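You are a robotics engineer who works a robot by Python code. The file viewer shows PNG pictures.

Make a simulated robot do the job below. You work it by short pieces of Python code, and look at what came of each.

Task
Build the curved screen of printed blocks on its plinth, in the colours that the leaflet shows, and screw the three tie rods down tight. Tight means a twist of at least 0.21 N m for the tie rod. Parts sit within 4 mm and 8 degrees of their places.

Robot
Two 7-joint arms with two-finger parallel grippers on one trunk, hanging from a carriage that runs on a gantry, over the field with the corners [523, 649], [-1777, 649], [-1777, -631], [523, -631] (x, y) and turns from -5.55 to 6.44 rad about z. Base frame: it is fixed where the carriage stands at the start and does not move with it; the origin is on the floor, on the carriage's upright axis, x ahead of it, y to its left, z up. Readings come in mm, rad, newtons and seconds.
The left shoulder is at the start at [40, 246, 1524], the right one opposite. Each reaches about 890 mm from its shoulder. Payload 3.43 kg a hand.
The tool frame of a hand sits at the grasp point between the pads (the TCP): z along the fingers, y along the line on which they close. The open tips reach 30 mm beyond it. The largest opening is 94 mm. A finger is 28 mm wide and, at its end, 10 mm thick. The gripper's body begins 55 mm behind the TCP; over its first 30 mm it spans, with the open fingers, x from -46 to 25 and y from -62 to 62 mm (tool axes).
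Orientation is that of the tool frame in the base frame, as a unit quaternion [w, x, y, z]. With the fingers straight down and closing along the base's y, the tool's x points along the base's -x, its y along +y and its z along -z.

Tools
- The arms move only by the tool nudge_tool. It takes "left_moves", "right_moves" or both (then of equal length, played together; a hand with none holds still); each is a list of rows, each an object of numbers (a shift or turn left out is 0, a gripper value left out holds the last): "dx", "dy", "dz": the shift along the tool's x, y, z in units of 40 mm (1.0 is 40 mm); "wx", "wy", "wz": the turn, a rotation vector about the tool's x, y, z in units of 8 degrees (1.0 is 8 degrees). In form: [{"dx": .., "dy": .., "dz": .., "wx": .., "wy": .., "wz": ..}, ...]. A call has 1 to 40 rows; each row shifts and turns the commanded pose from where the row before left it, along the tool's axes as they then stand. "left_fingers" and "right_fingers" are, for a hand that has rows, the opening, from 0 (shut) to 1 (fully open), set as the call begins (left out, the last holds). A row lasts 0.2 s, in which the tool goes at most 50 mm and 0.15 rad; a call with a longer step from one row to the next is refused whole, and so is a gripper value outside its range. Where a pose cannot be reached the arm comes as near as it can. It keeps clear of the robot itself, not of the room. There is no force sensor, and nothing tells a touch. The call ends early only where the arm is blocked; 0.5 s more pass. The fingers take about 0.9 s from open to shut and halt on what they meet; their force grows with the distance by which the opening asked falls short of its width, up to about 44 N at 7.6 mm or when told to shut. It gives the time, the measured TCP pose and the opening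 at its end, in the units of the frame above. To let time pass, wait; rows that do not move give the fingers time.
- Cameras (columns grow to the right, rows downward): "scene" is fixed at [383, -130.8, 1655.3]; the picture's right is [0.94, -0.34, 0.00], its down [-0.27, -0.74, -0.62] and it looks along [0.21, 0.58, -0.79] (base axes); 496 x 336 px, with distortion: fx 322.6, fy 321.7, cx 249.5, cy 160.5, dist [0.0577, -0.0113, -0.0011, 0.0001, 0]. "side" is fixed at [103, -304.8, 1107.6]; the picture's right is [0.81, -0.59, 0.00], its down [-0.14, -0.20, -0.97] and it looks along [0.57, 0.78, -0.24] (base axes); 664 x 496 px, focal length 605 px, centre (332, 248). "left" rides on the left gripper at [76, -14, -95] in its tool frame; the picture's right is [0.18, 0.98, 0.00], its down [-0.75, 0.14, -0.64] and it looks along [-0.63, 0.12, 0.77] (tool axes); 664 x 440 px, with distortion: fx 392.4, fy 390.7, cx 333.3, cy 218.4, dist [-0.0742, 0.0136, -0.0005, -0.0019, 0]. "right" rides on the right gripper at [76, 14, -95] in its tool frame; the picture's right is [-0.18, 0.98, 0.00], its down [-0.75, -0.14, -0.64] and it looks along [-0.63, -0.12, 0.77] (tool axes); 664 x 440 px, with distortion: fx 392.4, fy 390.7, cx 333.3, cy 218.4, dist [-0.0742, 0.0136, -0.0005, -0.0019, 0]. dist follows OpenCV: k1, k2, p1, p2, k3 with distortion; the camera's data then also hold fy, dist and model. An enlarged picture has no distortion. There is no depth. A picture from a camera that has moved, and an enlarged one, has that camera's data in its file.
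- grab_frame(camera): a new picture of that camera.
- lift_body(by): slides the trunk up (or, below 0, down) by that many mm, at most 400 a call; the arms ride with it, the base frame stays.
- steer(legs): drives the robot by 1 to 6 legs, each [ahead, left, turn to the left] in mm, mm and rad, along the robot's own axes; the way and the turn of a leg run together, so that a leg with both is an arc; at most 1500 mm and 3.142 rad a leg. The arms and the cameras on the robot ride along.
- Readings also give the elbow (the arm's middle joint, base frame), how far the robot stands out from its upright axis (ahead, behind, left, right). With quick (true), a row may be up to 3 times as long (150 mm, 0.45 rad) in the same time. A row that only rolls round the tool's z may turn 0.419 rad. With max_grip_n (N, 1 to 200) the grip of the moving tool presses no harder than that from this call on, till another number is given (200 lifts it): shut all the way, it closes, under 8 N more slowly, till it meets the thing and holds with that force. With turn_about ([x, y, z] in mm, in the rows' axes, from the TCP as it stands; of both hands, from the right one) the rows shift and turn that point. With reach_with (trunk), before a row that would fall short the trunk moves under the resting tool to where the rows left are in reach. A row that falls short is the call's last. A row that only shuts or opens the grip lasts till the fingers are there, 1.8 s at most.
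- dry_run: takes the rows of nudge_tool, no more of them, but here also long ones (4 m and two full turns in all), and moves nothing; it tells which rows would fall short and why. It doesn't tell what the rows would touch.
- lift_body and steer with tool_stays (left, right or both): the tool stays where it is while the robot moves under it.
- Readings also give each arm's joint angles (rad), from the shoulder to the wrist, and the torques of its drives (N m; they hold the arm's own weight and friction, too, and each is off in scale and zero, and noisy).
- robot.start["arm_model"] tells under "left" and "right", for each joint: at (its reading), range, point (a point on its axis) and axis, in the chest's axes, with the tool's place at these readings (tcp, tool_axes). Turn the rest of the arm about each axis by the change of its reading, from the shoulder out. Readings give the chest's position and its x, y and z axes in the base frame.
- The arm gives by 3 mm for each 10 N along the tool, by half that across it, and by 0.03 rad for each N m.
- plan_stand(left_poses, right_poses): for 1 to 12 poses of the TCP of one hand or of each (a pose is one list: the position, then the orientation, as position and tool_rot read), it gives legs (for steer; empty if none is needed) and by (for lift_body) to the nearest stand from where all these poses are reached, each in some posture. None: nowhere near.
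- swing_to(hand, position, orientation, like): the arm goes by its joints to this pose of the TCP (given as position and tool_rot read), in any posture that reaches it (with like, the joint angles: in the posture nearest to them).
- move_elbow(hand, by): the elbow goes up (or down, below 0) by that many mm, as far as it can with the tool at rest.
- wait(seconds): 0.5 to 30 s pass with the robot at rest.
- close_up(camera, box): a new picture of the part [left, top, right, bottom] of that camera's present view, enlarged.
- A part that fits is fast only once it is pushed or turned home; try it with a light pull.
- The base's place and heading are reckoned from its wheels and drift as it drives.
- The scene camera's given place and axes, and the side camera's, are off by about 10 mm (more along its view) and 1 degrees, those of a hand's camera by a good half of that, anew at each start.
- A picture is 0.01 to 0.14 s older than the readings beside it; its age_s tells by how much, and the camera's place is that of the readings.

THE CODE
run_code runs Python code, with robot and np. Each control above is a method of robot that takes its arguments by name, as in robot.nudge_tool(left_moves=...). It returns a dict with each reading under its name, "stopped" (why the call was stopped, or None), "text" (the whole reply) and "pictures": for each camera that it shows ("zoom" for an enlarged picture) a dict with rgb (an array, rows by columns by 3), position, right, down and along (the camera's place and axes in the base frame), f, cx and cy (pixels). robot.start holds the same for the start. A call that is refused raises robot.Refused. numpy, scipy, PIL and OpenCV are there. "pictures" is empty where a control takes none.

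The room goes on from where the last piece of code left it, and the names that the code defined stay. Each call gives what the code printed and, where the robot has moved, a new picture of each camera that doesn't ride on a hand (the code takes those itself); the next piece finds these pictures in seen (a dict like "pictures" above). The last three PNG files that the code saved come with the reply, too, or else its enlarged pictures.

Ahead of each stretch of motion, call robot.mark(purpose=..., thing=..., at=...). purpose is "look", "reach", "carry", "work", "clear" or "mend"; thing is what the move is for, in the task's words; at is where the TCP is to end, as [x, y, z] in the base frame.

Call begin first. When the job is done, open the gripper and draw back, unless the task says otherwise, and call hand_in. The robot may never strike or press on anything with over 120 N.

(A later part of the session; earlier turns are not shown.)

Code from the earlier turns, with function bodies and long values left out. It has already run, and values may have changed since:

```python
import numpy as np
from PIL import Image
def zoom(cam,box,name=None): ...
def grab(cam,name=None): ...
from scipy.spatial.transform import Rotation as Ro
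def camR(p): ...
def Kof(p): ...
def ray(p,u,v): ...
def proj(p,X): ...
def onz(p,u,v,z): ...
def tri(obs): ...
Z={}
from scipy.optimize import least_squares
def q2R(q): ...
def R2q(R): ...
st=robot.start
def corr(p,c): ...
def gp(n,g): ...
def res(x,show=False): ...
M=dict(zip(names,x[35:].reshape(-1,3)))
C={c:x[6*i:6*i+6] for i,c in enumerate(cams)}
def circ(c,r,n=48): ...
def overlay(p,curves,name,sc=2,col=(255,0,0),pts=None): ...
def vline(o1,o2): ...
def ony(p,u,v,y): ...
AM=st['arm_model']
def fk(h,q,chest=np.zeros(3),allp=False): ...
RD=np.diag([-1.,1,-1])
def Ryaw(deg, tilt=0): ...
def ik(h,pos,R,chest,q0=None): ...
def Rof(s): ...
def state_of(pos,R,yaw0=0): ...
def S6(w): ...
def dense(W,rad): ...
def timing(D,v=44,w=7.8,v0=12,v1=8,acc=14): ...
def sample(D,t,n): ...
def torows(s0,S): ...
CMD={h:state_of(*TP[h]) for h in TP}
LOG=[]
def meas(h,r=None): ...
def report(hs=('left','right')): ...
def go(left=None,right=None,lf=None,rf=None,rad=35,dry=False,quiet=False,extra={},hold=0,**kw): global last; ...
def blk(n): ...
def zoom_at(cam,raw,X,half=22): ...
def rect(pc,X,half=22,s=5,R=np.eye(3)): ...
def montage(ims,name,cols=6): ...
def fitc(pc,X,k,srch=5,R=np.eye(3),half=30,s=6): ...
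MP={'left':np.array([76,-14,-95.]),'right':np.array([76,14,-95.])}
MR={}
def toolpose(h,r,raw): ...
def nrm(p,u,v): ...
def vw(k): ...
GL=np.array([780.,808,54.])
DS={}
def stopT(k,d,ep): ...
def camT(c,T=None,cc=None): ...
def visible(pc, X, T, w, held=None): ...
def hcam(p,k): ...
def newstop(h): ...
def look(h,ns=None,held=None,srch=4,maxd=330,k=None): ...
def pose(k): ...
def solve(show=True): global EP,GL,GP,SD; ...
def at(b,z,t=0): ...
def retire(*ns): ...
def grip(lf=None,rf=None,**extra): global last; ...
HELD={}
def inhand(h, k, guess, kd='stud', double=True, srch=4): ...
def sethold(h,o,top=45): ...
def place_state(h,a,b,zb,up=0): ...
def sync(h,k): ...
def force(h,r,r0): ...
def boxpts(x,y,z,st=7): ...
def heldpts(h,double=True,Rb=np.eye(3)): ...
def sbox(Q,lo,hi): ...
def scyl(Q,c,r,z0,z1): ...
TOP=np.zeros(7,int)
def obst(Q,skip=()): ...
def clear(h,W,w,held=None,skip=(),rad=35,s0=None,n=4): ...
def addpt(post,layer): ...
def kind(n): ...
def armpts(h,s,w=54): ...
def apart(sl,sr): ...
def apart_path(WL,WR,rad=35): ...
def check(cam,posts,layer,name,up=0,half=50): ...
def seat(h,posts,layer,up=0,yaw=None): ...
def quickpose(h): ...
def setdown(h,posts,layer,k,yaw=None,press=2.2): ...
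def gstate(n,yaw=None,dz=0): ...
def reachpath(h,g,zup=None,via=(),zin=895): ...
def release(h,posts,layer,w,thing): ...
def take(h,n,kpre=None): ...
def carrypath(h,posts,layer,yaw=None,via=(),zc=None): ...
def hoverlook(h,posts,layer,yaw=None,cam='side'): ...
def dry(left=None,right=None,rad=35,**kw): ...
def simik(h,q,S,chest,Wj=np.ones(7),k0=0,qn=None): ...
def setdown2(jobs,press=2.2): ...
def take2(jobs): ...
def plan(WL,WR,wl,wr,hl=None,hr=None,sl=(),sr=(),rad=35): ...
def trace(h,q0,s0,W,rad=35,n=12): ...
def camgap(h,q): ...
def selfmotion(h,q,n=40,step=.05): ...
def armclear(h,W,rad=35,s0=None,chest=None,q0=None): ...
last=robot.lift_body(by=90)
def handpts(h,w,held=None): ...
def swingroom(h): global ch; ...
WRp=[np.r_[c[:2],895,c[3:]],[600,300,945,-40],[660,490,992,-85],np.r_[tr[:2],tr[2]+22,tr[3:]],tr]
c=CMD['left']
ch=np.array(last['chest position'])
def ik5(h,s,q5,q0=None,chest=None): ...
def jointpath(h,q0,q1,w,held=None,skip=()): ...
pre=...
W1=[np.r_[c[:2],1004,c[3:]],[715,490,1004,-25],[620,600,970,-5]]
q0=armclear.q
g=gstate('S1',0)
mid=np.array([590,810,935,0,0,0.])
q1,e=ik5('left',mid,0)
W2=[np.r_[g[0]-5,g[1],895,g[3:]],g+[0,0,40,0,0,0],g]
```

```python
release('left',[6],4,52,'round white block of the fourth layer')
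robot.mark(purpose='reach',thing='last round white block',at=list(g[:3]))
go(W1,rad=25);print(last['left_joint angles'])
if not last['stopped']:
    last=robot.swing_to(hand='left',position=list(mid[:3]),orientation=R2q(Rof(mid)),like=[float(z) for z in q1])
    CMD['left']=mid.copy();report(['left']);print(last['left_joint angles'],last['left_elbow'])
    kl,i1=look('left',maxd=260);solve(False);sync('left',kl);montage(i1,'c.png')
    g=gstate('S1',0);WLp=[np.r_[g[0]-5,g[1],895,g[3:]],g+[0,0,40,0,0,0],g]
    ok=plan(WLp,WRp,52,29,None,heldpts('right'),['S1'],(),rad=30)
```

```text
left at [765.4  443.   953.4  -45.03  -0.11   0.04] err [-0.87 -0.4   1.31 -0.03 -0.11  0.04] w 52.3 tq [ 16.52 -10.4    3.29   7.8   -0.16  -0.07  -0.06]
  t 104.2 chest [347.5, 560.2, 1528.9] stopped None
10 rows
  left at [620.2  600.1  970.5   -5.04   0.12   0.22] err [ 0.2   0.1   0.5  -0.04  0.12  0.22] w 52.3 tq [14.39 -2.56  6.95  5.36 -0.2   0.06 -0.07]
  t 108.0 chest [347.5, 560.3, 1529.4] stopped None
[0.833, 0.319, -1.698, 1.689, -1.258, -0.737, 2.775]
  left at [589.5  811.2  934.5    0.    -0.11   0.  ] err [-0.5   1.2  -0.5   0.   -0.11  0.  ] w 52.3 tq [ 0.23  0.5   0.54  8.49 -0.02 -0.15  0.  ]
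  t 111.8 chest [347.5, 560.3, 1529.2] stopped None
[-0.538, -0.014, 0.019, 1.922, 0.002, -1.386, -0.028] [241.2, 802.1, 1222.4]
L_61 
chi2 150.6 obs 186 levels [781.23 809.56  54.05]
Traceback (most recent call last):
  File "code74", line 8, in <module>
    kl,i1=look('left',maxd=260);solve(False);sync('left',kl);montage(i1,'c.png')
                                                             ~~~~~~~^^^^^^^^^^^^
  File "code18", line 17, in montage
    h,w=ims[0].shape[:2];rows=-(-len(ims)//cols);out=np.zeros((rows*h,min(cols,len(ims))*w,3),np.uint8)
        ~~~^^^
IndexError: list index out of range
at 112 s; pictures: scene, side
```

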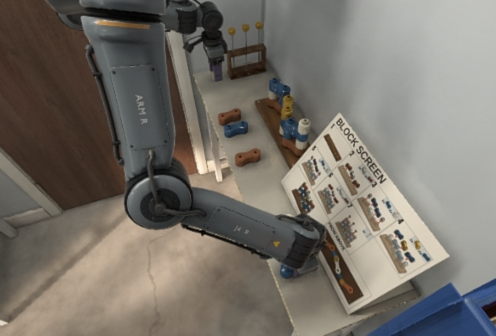

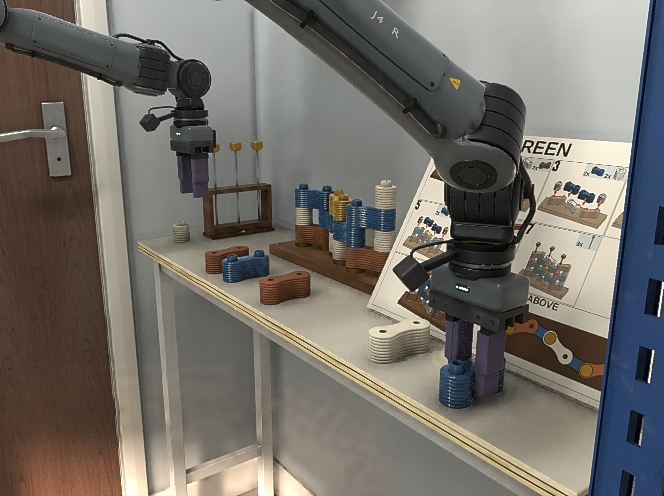

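```python
def montage(ims,name,cols=6):
    if not ims:return
    h,w=ims[0].shape[:2];rows=-(-len(ims)//cols);out=np.zeros((rows*h,min(cols,len(ims))*w,3),np.uint8)
    for i,im in enumerate(ims):out[i//cols*h:i//cols*h+h,i%cols*w:i%cols*w+w]=im
    Image.fromarray(out).save(name)
jointpath('left',LOG[-1][1]['left_joint angles'],last['left_joint angles'],52)
x=LOG[-2][1];trace('left',[0.56,-0.248,-0.829,0.8,-0.9,-1.22,0.96],np.r_[765.4,443,953,-45,0,0],W1,25,8)
def survey(name='a.png'):
    X=np.array([768,570,GL[1]+18*TOP.max()]);p=zoom_at('side',st['pictures']['side'],X,max(85,22*TOP.max()));pc=corr(p,C['side'])
    overlay(pc,[circ(np.r_[M['P%d'%i][:2],GL[1]+36*TOP[i]+(9 if TOP[i]<5 else 0)],7.7 if TOP[i]<5 else 5) for i in range(1,7)],name,sc=2)
survey()
g=gstate('S1',0);WLp=[np.r_[g[0]-5,g[1],895,g[3:]],g+[0,0,40,0,0,0],g]
ok=plan(WLp,WRp,52,29,None,heldpts('right'),['S1'],(),rad=30)
```

```text
hand ['post1 47', 'post2 63', 'post3 68', 'post4 72'] arm ['far 115', 'wall 147', 'K1 154'] camgap 31
[[ 620.  599.  970.    0.]
 [ 616.  478. 1013.   20.]
 [ 653.  425. 1062.   32.]
 [ 708.  448. 1079.   36.]
 [ 737.  537. 1048.   31.]
 [ 703.  668.  987.   18.]
 [ 589.  810.  934.    0.]]
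[766. 443. 975. -45.] [ 0.55 -0.26 -0.78  0.86 -1.   -1.31  0.99] [ 576.  699. 1267.]
[ 754.  454. 1003.  -40.] [ 0.46 -0.26 -0.63  1.02 -1.16 -1.49  1.13] [ 552.  701. 1251.]
[ 732.  475. 1004.  -32.] [ 0.32 -0.25 -0.55  1.18 -1.2  -1.61  1.25] [ 515.  708. 1229.]
[ 704.  503. 1000.  -23.] [ 0.17 -0.22 -0.48  1.36 -1.22 -1.69  1.33] [ 471.  718. 1211.]
[673. 539. 989. -16.] [ 0.03 -0.16 -0.45  1.52 -1.23 -1.71  1.4 ] [ 427.  740. 1198.]
[647. 568. 980. -11.] [-0.06 -0.09 -0.43  1.63 -1.23 -1.69  1.46] [ 396.  762. 1192.]
[630. 589. 973.  -7.] [-0.12 -0.04 -0.42  1.69 -1.22 -1.66  1.51] [ 376.  780. 1190.]
[620. 600. 970.  -5.] [-0.15 -0.01 -0.42  1.73 -1.21 -1.64  1.54] [ 366.  792. 1190.]
 clear left table 7@1.00, K1 13@0.85, rack 17@0.85, far 40@0.65
 arm left K1 19, far 47, K2 75 | margins [0.62 0.27 2.04 0.6  1.22 0.62 2.71] camgap 31 end q [-0.23 -0.02  0.47  1.34 -0.19 -1.11 -0.29]
 clear right table 5@0.00, post5 14@1.00, post4 14@1.00, post6 18@0.96
 arm right wall 69, leaflet 134, post6 160 | margins [0.7  0.37 2.07 0.59 0.4  0.36 0.63] camgap 54 end q [ 0.06 -0.03 -0.5   1.51 -0.1  -1.58  2.37]
 hands apart [615. 301. 307. 343. 314. 268. 289. 301.]
 plan ok
at 112 s; pictures: scene, side, a.png
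```

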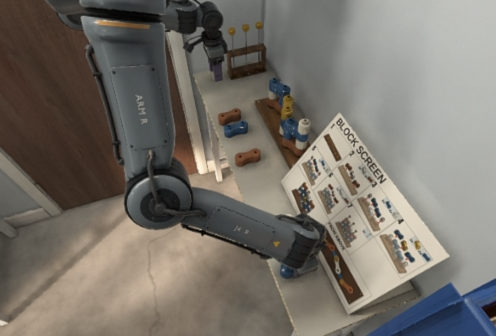

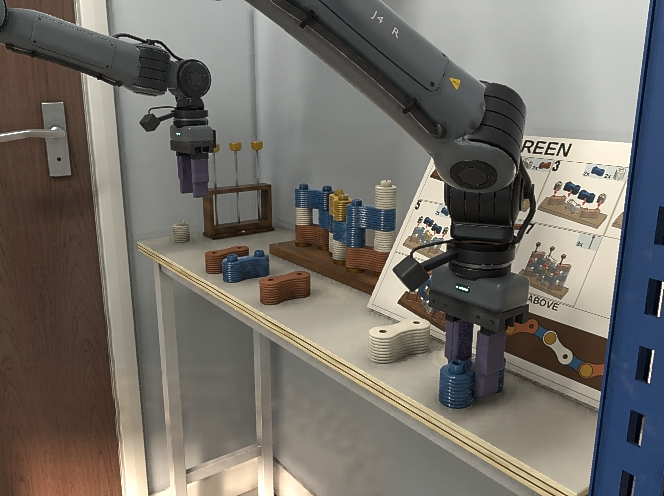

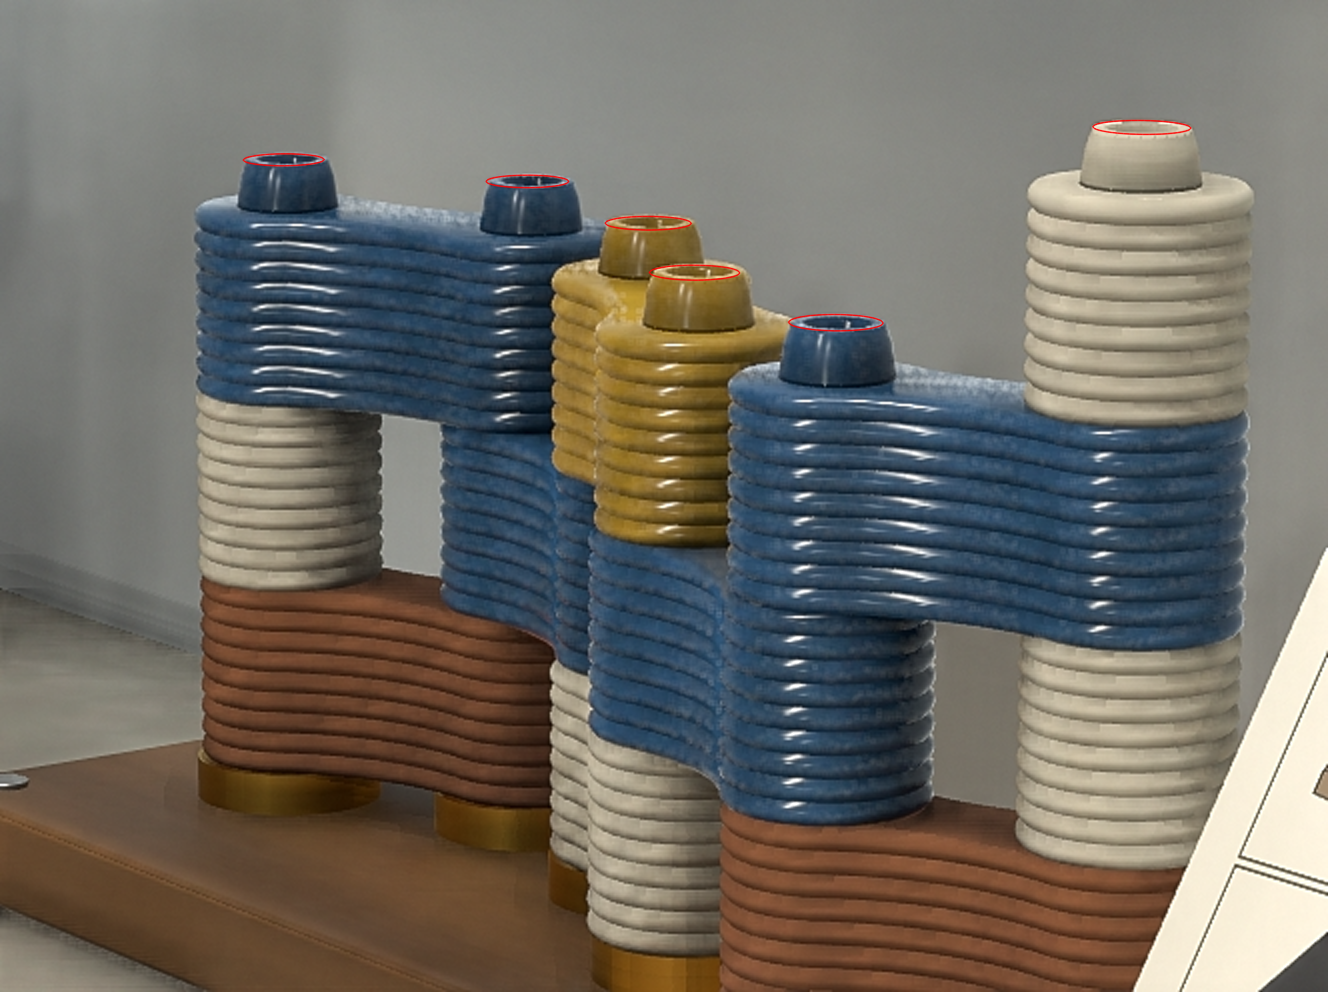

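```python
def go2(WL,WR,rad=30,**kw):
    pred={}
    for h,W in(('left',WL),('right',WR)):
        if W is not None:
            D=dense([CMD[h]]+list(W),rad);pred[h]=simik(h,last[h+'_joint angles'],np.vstack([CMD[h],sample(D,timing(D),30)]),np.array(last['chest position']))[-1]
    go(WL,WR,rad=rad,**kw)
    for h in pred:print('  posture',h,np.round(last[h+'_joint angles'],2).tolist(),'off the prediction by %.2f'%np.abs(pred[h]-last[h+'_joint angles']).max())
    if last['stopped']:
        for h in CMD:CMD[h]=meas(h)
        raise RuntimeError(last['stopped'])
robot.mark(purpose='carry',thing='blue block of the fourth layer, posts 4 and 5 (left hand reaches for the round block)',at=list(seat('right',[4,5],4)[:3]))
go2(WLp,WRp)
kl,i2=look('left',maxd=260);kr,i1=hoverlook('right',[4,5],4);print(pose(kl)-gstate('S1',0))
o,i3=inhand('right',kr,(HELD['right']['c']-[0,0,45],RD));montage(i1+i2+i3,'c.png')
```

```text
18 rows
  left at [615.6  951.6  819.1    0.    -0.11  -0.11] err [ 0.38 -0.18  0.87  0.   -0.11 -0.11] w 52.3 tq [ 3.21  3.29  1.31  8.47 -0.11 -0.09 -0.05]
  right at [ 754.8   518.6   972.5  -101.77    0.12    0.39] err [ 4.17 -1.21 -2.62 -0.31  0.12  0.39] w 28.5 tq [11.05 -6.18 -0.08  9.43  0.1   0.01  0.01]
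  t 115.9 chest [347.4, 560.2, 1529.2] stopped None
  posture left [-0.23, -0.02, 0.46, 1.34, -0.19, -1.12, -0.28] off the prediction by 0.01
  posture right [0.07, -0.04, -0.5, 1.49, -0.04, -1.58, 2.32] off the prediction by 0.06
L_62 S1[0.  0.6]
R_63 
chi2 151.6 obs 187 levels [781.17 809.5   54.05]
 hover off [ 3.6 -1.6 -2.4 -0.2  0.1  0.4]
[ 0.49 -0.46  0.41  0.06 -0.06 -0.09]
 in hand right [25.76  0.1  -7.38] [-28.59  -0.1   -7.38]
at 116 s; pictures: scene, side, a.png, b.png, c.png
```

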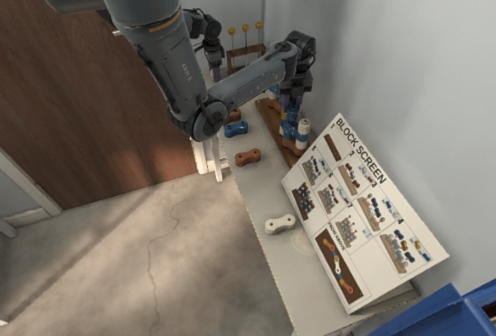

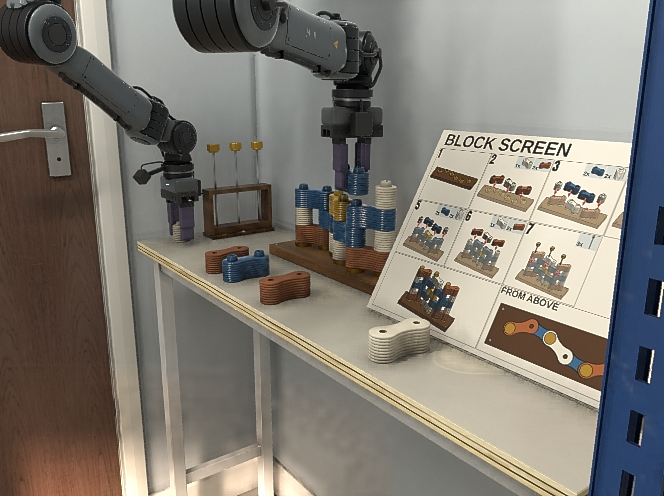

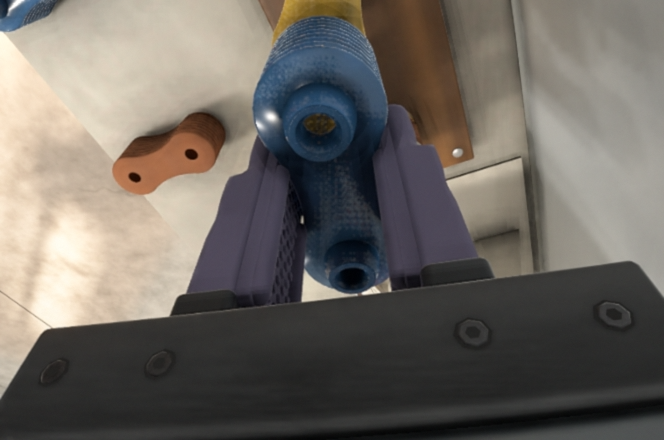

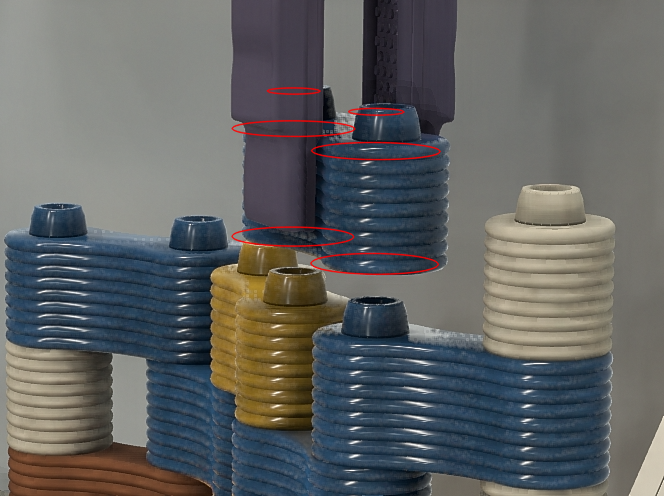

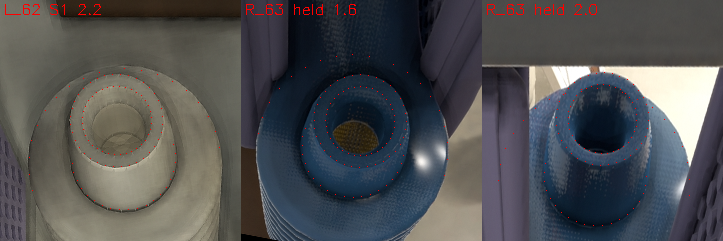

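```python
r=robot.grab_frame(camera='right');print(r['text']);print(r.keys())
raw=r['pictures']['right'];print(raw['age_s'],raw['position'],Z[kr]['position'],Z[kr]['age_s'])
R2=camR(raw).T@MR['right'];print(state_of(raw['position']-R2@MP['right'],R2,-100)-seat('right',[4,5],4,20))
check('side',[4,5],4,'b.png',20)
```

```text
taken
dict_keys(['stopped', 'text', 'taken', 'pictures'])
0.026 [ 783.3  589.6 1067.6] [ 783.3  589.6 1067.6] 0.026
[ 3.09 -1.96 -2.25 -0.14  0.14  0.34]
at 116 s; pictures: b.png
```

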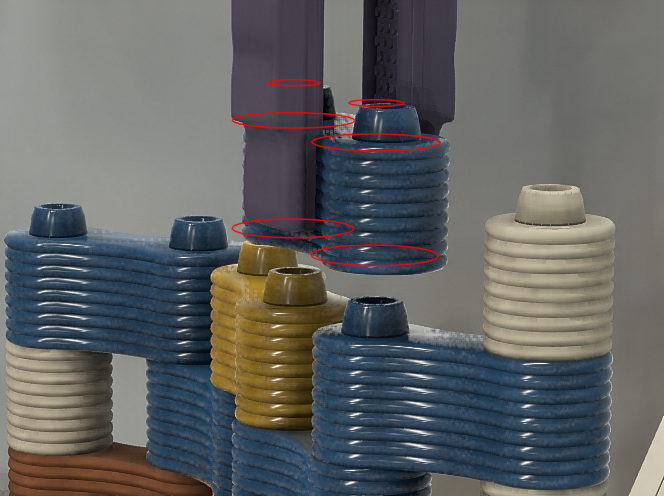

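```python
sync('right',kr);t=seat('right',[4,5],4,12.5)
go(right=[t],v=6,v0=5,v1=4)
kr,i1=look('right',held=45,maxd=380);solve(False);d=pose(kr)-t;print(d,DS[kr][3:]);check('side',[4,5],4,'b.png',12.5+d[2]);check('scene',[4,5],4,'a.png',12.5+d[2])
```

```text
2 rows
  right at [ 749.9   521.8   969.8  -101.77   -0.27   -0.22] err [-0.72  1.98  2.18 -0.31 -0.27 -0.22] w 28.5 tq [10.91 -6.58 -0.07  9.8   0.11 -0.16  0.02]
  t 116.7 chest [347.4, 560.3, 1529.2] stopped None
R_64 OC2a[ 0.  -0.4] OC2b[ 0.2 -0.4]
chi2 152.4 obs 189 levels [781.16 809.48  54.06]
[-0.05  1.42  2.17 -0.22 -0.26 -0.19] [-0.09  0.17 -0.04]
at 117 s; pictures: scene, side, b.png, a.png
```

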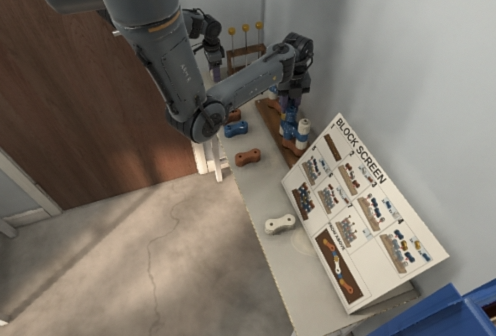

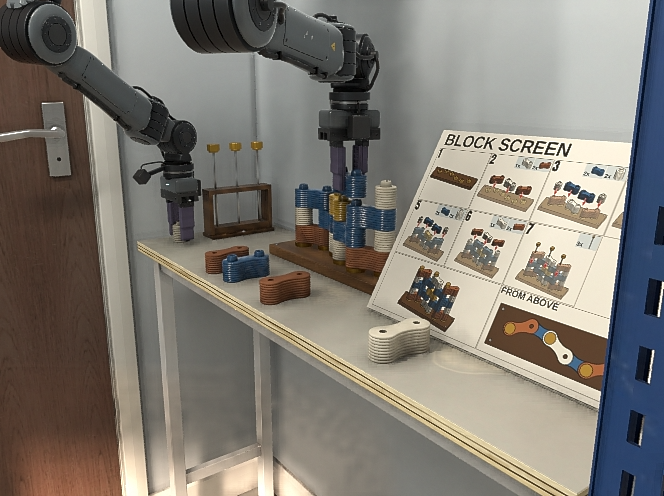

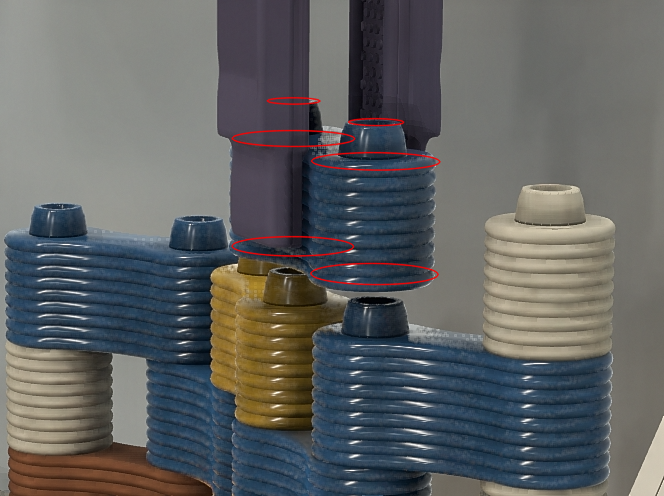

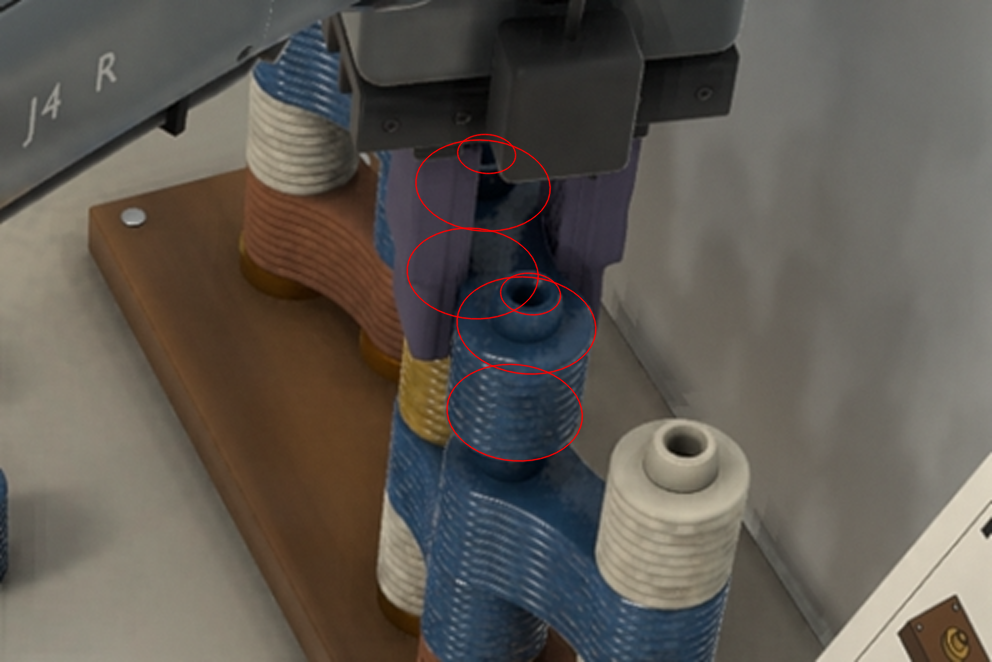

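```python
ok=setdown2({'right':([4,5],4,kr,None)})
take2({'left':('S1',kl)});check('side',[4,5],4,'b.png')
TOP[4]=TOP[5]=4
g=gstate('WC');c=CMD['right'];WRp=[np.r_[c[:2],1014,c[3:]],[650,450,1000,-55],[605,290,930,-12],np.r_[g[:2],890,g[3:]],g]
tl=seat('left',[1],4,20,-35);c=CMD['left'];WLp=[np.r_[c[0]-3,c[1],880,c[3:]],[625,840,945,-15],[700,730,992,-35],np.r_[tl[:2],tl[2]+20,tl[3:]],tl]
plan(WLp,WRp,33,46,heldpts('left',False),None,(),['WC'],rad=30)
```

```text
seated right off [ 0.7 -0.9 -0.6  0.4  0.2 -0.1] F [-1.4  0.   7. ] w 28.5
  left at [615.9  950.   818.2    0.    -0.11  -0.11] err [ 0.68 -1.78 -0.03  0.   -0.11 -0.11] w 34.4 tq [ 3.74  3.3   1.36  8.05 -0.1  -0.02 -0.06]
  t 118.7 chest [347.6, 560.2, 1529.2] stopped None
 in hand left [ 1.   -0.1  -7.58]
 held left {'c': array([ 1.  , -0.1 , 37.42]), 'ang': 0}
 clear left table 5@0.00, K1 11@0.00, post1 14@1.00, rack 15@0.00
 arm left K1 19, wall 46, far 49 | margins [0.73 0.31 2.08 0.62 1.23 0.36 2.72] camgap 13 end q [ 0.03 -0.01 -0.24  1.56 -0.21 -1.58 -0.16]
 clear right table 7@1.00, post4 8@0.00, post5 9@0.00, post6 37@0.23
 arm right wall 67, leaflet 121, post4 140 | margins [0.73 0.37 2.06 0.58 0.59 0.32 0.69] camgap 41 end q [-0.31  0.36 -0.06  1.39 -0.58 -0.95  0.73]
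 hands apart [296. 266. 233. 241. 299. 343. 352. 354.]
 plan ok
at 119 s; pictures: scene, side, a.png, c.png, b.png
```

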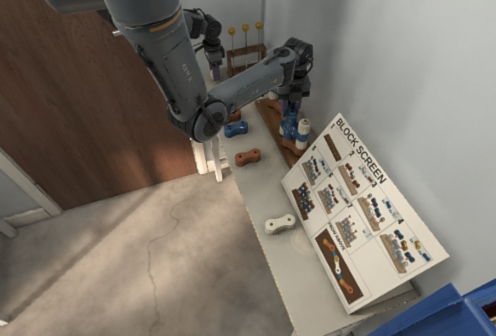

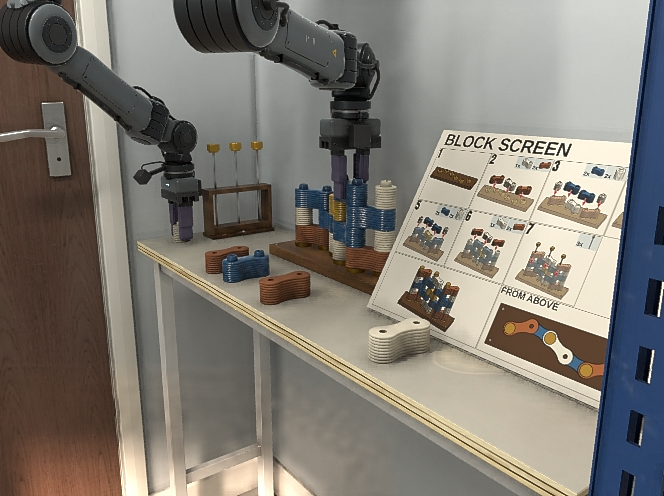

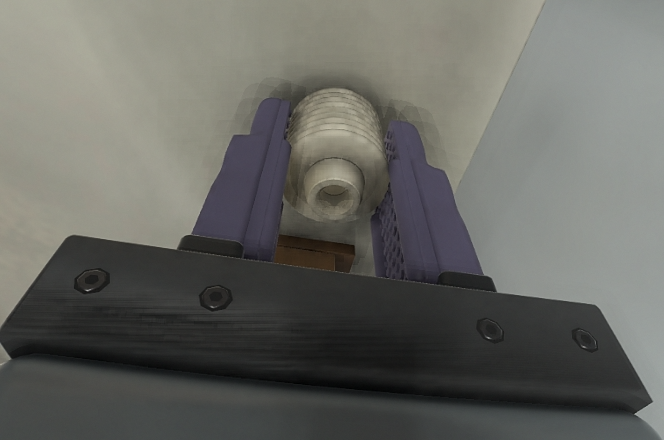

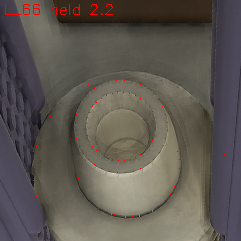

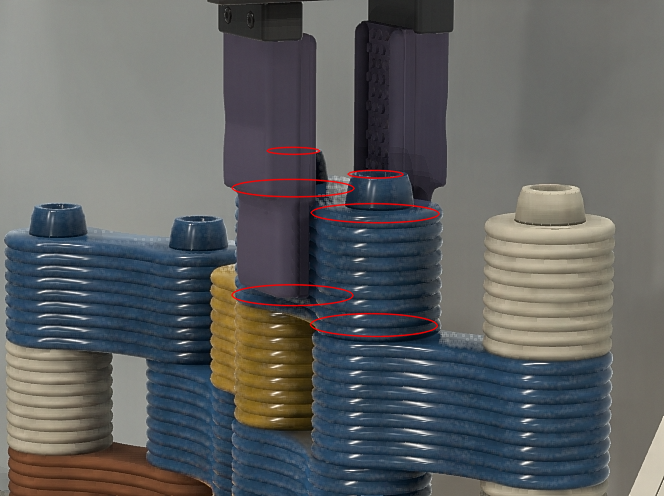

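```python
release('right',[4,5],4,46,'blue block of the fourth layer')
robot.mark(purpose='carry',thing='round white block of the fourth layer, post 1 (right hand reaches for the white cap)',at=list(seat('left',[1],4,0,-35)[:3]))
print(clear('left',[CMD['left']+[0,0,60,0,0,0]],34,heldpts('left',False)))
last=robot.lift_body(by=60)
for h in CMD:CMD[h]=quickpose(h)[0]
report()
WRp=WRp[1:];WLp=WLp[1:]
ok=plan(WLp,WRp,34,46,heldpts('left',False),None,(),['WC'],rad=30)
```

```text
right at [ 750.    519.8   952.5  -101.28   -0.06    0.25] err [-0.63  0.   -0.41  0.18 -0.06  0.25] w 46.5 tq [10.15 -5.63 -0.46  8.89  0.16 -0.09  0.07]
  t 120.1 chest [347.5, 560.3, 1529.2] stopped None
 clear left table 5@0.00, K1 11@0.00, rack 15@0.00, far 42@0.00
5.116774661085628
  left at [615.8  951.2  878.2    0.    -0.11  -0.11] err [ 0.15  0.7  -0.36  0.   -0.06 -0.03] w 34.4 tq [ 3.25  3.06  1.87  8.57 -0.2  -0.1  -0.06]
  right at [ 748.5   517.8  1012.   -101.28    0.1     0.23] err [-0.37  0.11  0.6  -0.08  0.03  0.05] w 46.5 tq [ 9.87 -5.72  0.33  9.22  0.02 -0.17 -0.04]
  t 121.4 chest [348.1, 559.7, 1591.7] stopped None
 clear left post1 14@1.00, K1 19@0.10, post2 27@1.00, wall 40@0.93
 arm left wall 46, K1 54, far 54 | margins [0.78 0.36 2.12 0.83 1.28 0.54 2.72] camgap 26 end q [ 0.05 -0.   -0.29  1.36 -0.06 -1.41 -0.26]
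 clear right table 7@1.00, post5 14@0.20, post4 24@0.06, post6 36@0.16
 arm right wall 72, leaflet 121, WCa 141 | margins [0.9  0.38 1.99 0.79 0.66 0.49 0.61] camgap 76 end q [-0.07  0.53 -0.57  1.07 -0.51 -0.64  1.05]
 hands apart [274. 244. 214. 245. 297. 350. 356. 360.]
 plan ok
at 121 s; pictures: scene, side
```

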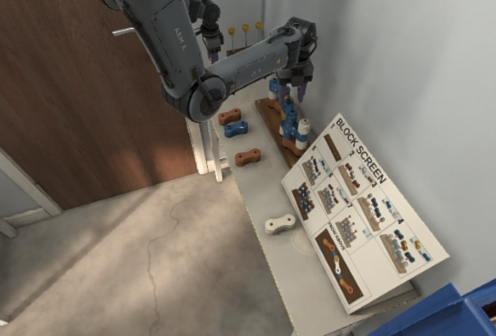

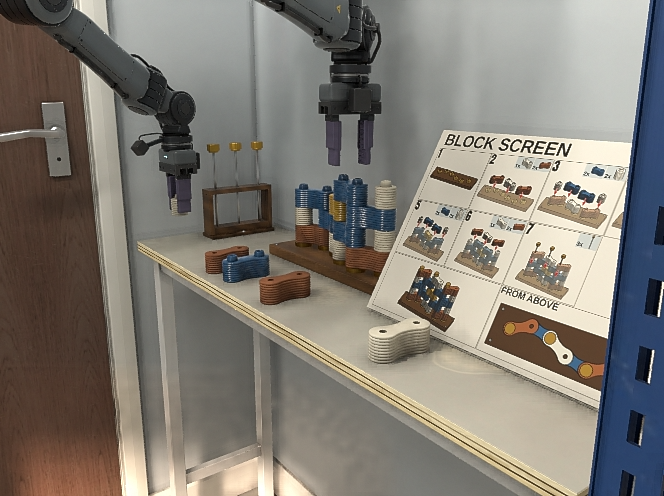

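```python
go2(WLp,WRp,hold=1)
kr,i2=look('right',maxd=260);kl,i1=hoverlook('left',[1],4,-35);print(pose(kr)-gstate('WC'))
o,i3=inhand('left',kl,(HELD['left']['c']-[0,0,45],RD),double=False);montage(i1+i2+i3,'c.png')
```

```text
17 rows
  left at [772.3  695.1  975.4  -35.17   0.14   0.07] err [ 0.42  0.79  0.49 -0.17  0.14  0.07] w 34.4 tq [10.49 -2.67  0.37  9.86 -0.12 -0.04  0.01]
  right at [601.5  225.1  817.7   -3.78   0.     0.11] err [-0.39  2.37 -0.46 -0.27  0.    0.11] w 46.5 tq [ 5.5   6.25  2.97  4.39  0.11 -0.08 -0.01]
  t 125.5 chest [348.2, 559.7, 1591.9] stopped None
  posture left [0.05, -0.0, -0.28, 1.36, -0.09, -1.41, -0.25] off the prediction by 0.02
  posture right [-0.08, 0.52, -0.54, 1.08, -0.5, -0.65, 1.02] off the prediction by 0.03
R_69 WCa[0.3 0.7] WCb[-0.   0.8]
L_70 S3_3[0.1 0.5]
chi2 155.8 obs 192 levels [781.18 809.5   54.05]
 hover off [-0.2  1.3  0.6 -0.2  0.2  0. ]
[-0.32  0.64 -0.49 -0.23  0.01  0.06]
 in hand left [ 1.   -0.1  -7.59]
at 126 s; pictures: scene, side, a.png, b.png, c.png
```

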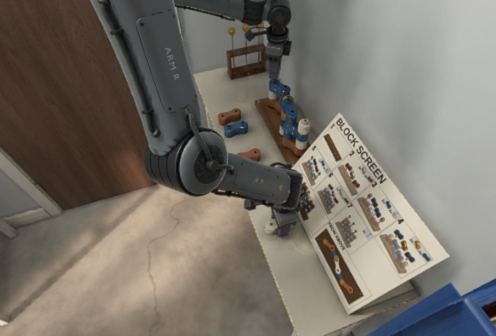

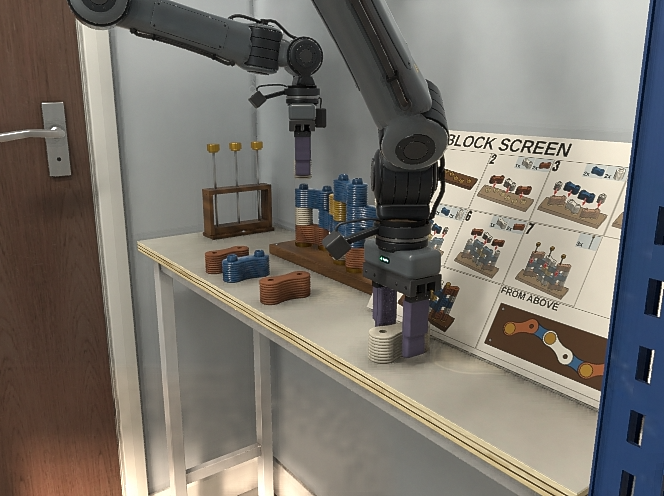

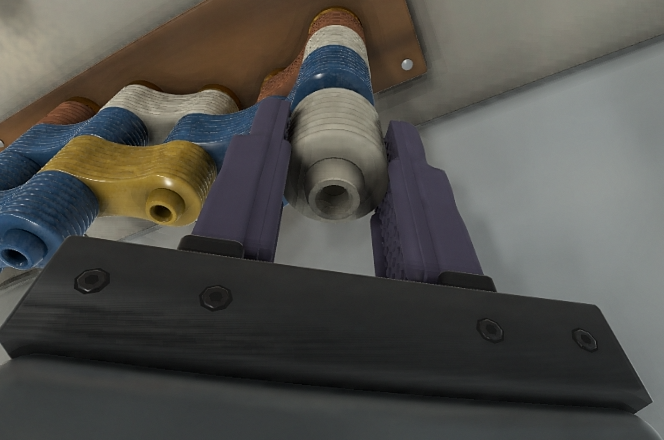

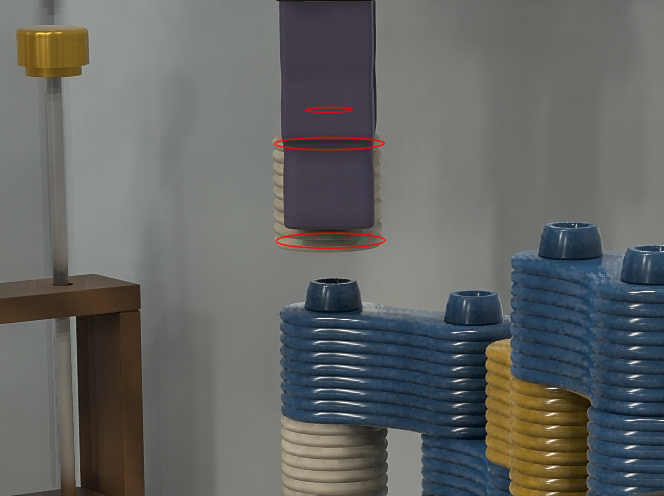

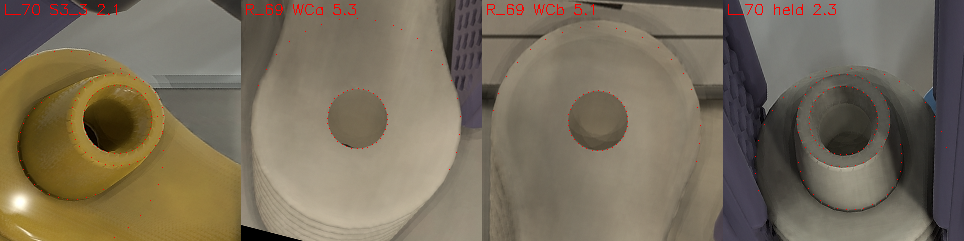

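```python
ok=setdown2({'left':([1],4,kl,-35)});check('side',[1],4,'b.png')
TOP[1]=4
g=gstate('B3');c=CMD['left'];WLp=[np.r_[c[:2],1012,c[3:]],[660,655,985,-12],np.r_[g[:2],900,g[3:]],g]
if ok and plan(WLp,None,48,0,None,None,['B3'],rad=30):
    release('left',[1],4,48,'round white block of the fourth layer')
    robot.mark(purpose='reach',thing='last blue block',at=list(g[:3]))
    go2(WLp,None);kl,i2=look('left',maxd=260);solve(False);print(pose(kl)-gstate('B3'));montage(i2,'c.png');Image.fromarray(Z[kl]['rgb']).save('a.png')
```

```text
seated left off [-0.2 -0.1 -0.2 -0.2  0.2  0.1] F [-4.8  1.   8.5] w 34.4
 clear left post1 6@0.00, table 7@1.00, OC1a 11@1.00, OC1b 14@1.00
 arm left wall 47, post4 114, post1 125 | margins [0.91 0.32 1.98 0.87 1.16 0.5  2.68] camgap 24 end q [-0.13 -0.08 -0.51  0.99  0.22 -0.9   0.32]
 hands apart [359. 354. 335. 298. 271. 262. 266. 268.]
 plan ok
  left at [770.7  692.7  952.5  -34.66   0.     0.  ] err [-1.15 -1.61 -0.2   0.34  0.    0.  ] w 48.3 tq [10.63 -2.67  0.81  9.32 -0.22  0.02 -0.14]
  t 127.2 chest [348.3, 559.8, 1591.8] stopped None
11 rows
  left at [601.1  623.1  818.3   -0.23  -0.23  -0.34] err [ 0.33 -2.08  0.12  0.02 -0.23 -0.34] w 48.3 tq [ 3.76 -5.45 -0.3   7.04 -0.17 -0.1  -0.09]
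  t 129.9 chest [348.2, 559.8, 1591.9] stopped None
  posture left [-0.12, -0.09, -0.51, 0.97, 0.22, -0.91, 0.32] off the prediction by 0.01
L_72 B3a[ 0.6 -0.6] OC1a[0.7 0.6]
chi2 160.2 obs 194 levels [781.2  809.51  54.04]
[ 0.24 -1.56  0.4  -0.43 -0.17 -0.29]
at 130 s; pictures: scene, side, b.png, c.png, a.png
```

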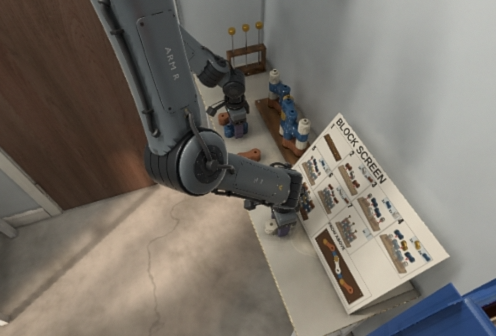

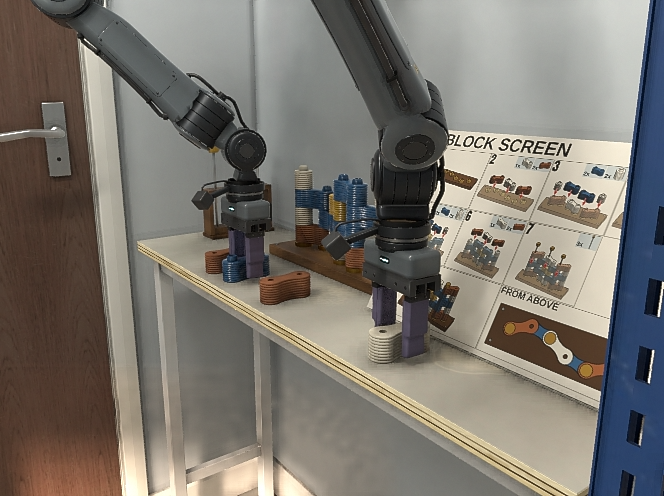

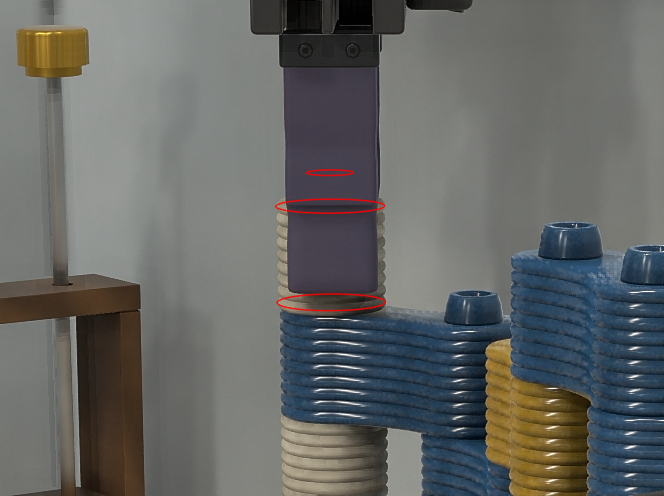

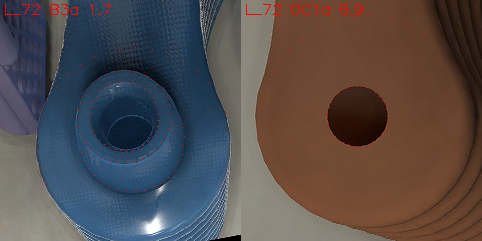

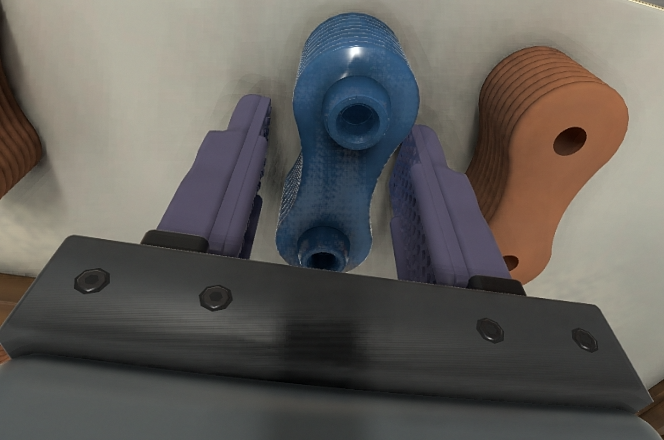

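```python
take2({'left':('B3',kl),'right':('WC',kr)})
tl=seat('left',[2,3],4,20);c=CMD['left'];WLp=[np.r_[c[:2],900,c[3:]],[660,625,1005,-60],np.r_[tl[:2],1016,tl[3:]],tl]
if plan(WLp,None,29,0,heldpts('left'),None,rad=30):
    robot.mark(purpose='carry',thing='blue block of the fourth layer, posts 2 and 3',at=list(seat('left',[2,3],4)[:3]))
    go2(WLp,None,hold=1);kl,i1=hoverlook('left',[2,3],4)
    o,i3=inhand('left',kl,(HELD['left']['c']-[0,0,45],RD));montage(i1+i3,'c.png');check('scene',[2,3],4,'a.png',20)
```

```text
left at [601.1  623.1  818.4   -0.23  -0.12  -0.23] err [ 0.33 -2.08  0.22  0.02 -0.12 -0.23] w 28.5 tq [ 3.96 -6.15 -0.21  7.09 -0.14  0.03  0.  ]
  right at [601.3  225.2  817.7   -3.78   0.     0.11] err [-0.59  2.47 -0.46 -0.27  0.    0.11] w 28.5 tq [ 5.15  6.23  2.98  5.09  0.03 -0.04  0.04]
  t 131.0 chest [348.2, 559.7, 1591.9] stopped None
 in hand left [27.   -0.15 -7.51] [-27.4    0.05  -7.51]
 held left {'c': array([-0.1 , -0.05, 37.49]), 'ang': np.float64(-0.21146159573959264)}
 in hand right [26.2   0.05  0.47] [-27.7    0.1    0.47]
 held right {'c': array([-0.82,  0.08, 36.47]), 'ang': np.float64(-0.05301236414078179)}
 clear left table 5@0.00, post2 14@1.00, post3 14@1.00, post4 18@0.94
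 arm left wall 32, post4 117, post1 128 | margins [0.92 0.33 1.92 0.86 0.91 0.5  2.18] camgap 24 end q [ 0.24  0.   -0.47  1.16 -0.51 -1.35 -0.82]
 hands apart [259. 263. 270. 278. 293. 314. 329. 330.]
 plan ok
18 rows
  left at [ 785.6   619.7   974.7  -102.18    0.05   -0.25] err [-1.64  0.68 -0.31  0.12  0.05 -0.25] w 28.5 tq [13.4  -4.58  1.73  9.49 -0.07  0.08  0.  ]
  t 135.0 chest [348.2, 559.7, 1591.9] stopped None
  posture left [0.24, 0.0, -0.47, 1.17, -0.52, -1.34, -0.82] off the prediction by 0.01
L_75 
chi2 160.2 obs 194 levels [781.2  809.51  54.04]
 hover off [-1.4  1.3 -0.5  0.2  0.1 -0.3]
 in hand left [26.9  -0.05 -7.51] [-27.39   0.05  -7.51]
at 135 s; pictures: scene, side, b.png, c.png, a.png
```

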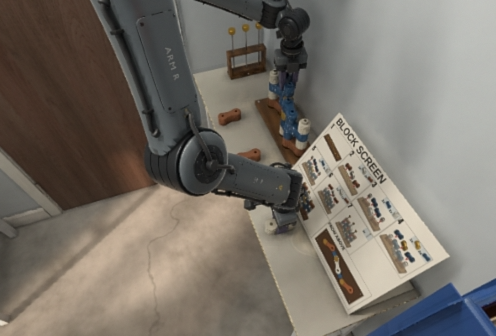

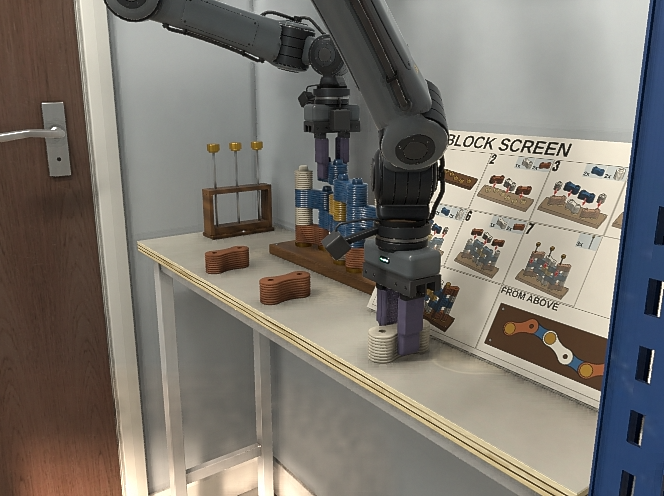

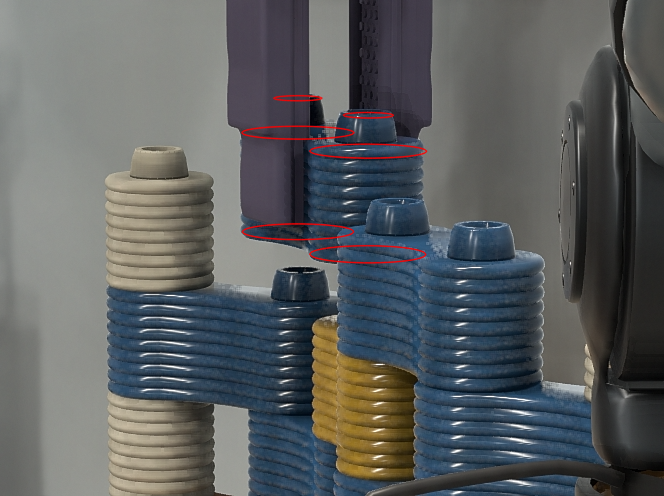

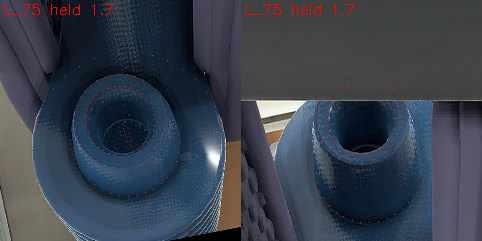

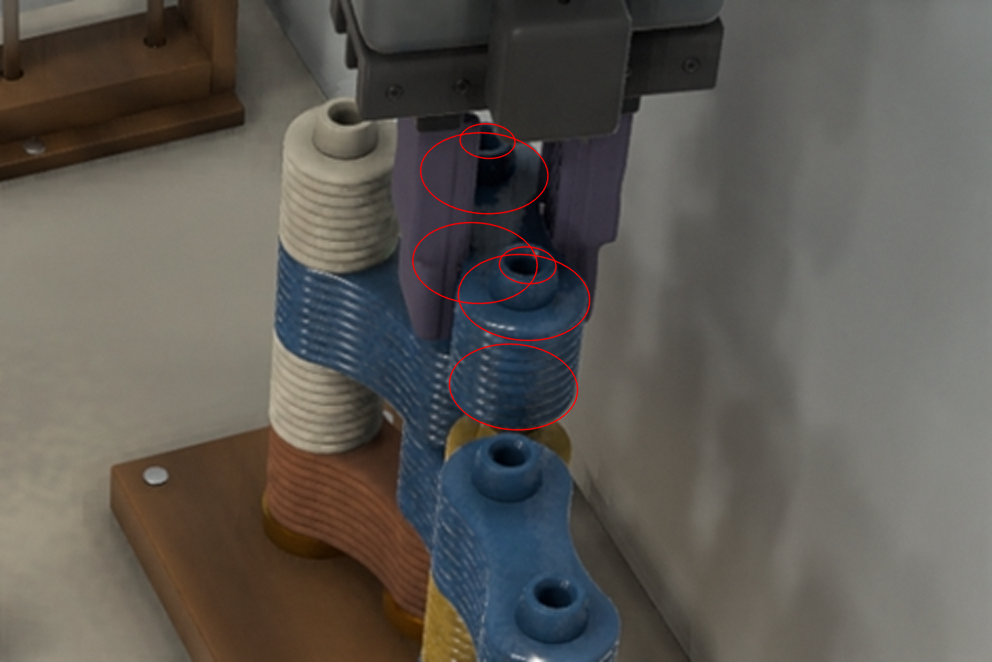

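```python
def setdown2(jobs,press=2.2,gain=.7):
    W={};TG={};r0=last
    for h,(posts,layer,k,yaw) in jobs.items():
        CMD[h]=CMD[h]+gain*(pose(k)-CMD[h]);tg=seat(h,posts,layer,0,yaw);t1=tg.copy();t1[2]+=12;W[h]=[t1,tg-[0,0,press,0,0,0]];TG[h]=tg
    go(**W,v=8,v0=6,v1=4,rad=4,quiet=True);ok=not last['stopped']
    for h in jobs:
        s,raw=quickpose(h)
        with np.printoptions(precision=1):print(' seated',h,'off',s-TG[h],'F',force(h,last,r0),'w',last[h+'_width'])
        ok&=abs(s[2]-TG[h][2])<1.6
    return ok
ok=setdown2({'left':([2,3],4,kl,None)});check('side',[2,3],4,'b.png')
TOP[2]=TOP[3]=4
g=gstate('OC1');c=CMD['left'];WLp=[np.r_[c[:2],1014,c[3:]],[670,720,1005,-45],np.r_[g[:2],905,g[3:]],g]
tr=seat('right',[3,4],5,20);c=CMD['right'];WRp=[np.r_[c[:2],900,c[3:]],[615,340,990,-30],[700,480,1030,-85],np.r_[tr[:2],tr[2]+20,tr[3:]],tr]
plan(WLp,WRp,48,29,None,heldpts('right'),['OC1'],(),rad=30)
```

```text
seated left off [ 0.3  1.  -0.6  0.1 -0.  -0.2] F [-4.3  0.8  6.1] w 28.4
 clear left table 7@1.00, post2 9@0.00, post3 9@0.00, post1 17@0.27
 arm left wall 31, post1 114, post2 140 | margins [0.81 0.35 2.07 0.77 0.9  0.49 2.19] camgap 24 end q [-0.21 -0.05 -0.3   1.11  0.18 -0.91  0.25]
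 clear right table 5@0.00, post3 14@1.00, post4 14@1.00, wall 18@0.96
 arm right wall 51, leaflet 128, table 187 | margins [0.85 0.3  1.99 0.73 0.45 0.43 0.2 ] camgap 77 end q [ 0.19 -0.1  -0.57  1.26 -0.16 -1.47  2.81]
 hands apart [330. 270. 212. 142.  91.  79. 101. 105.]
 plan ok
at 136 s; pictures: scene, side, b.png
```

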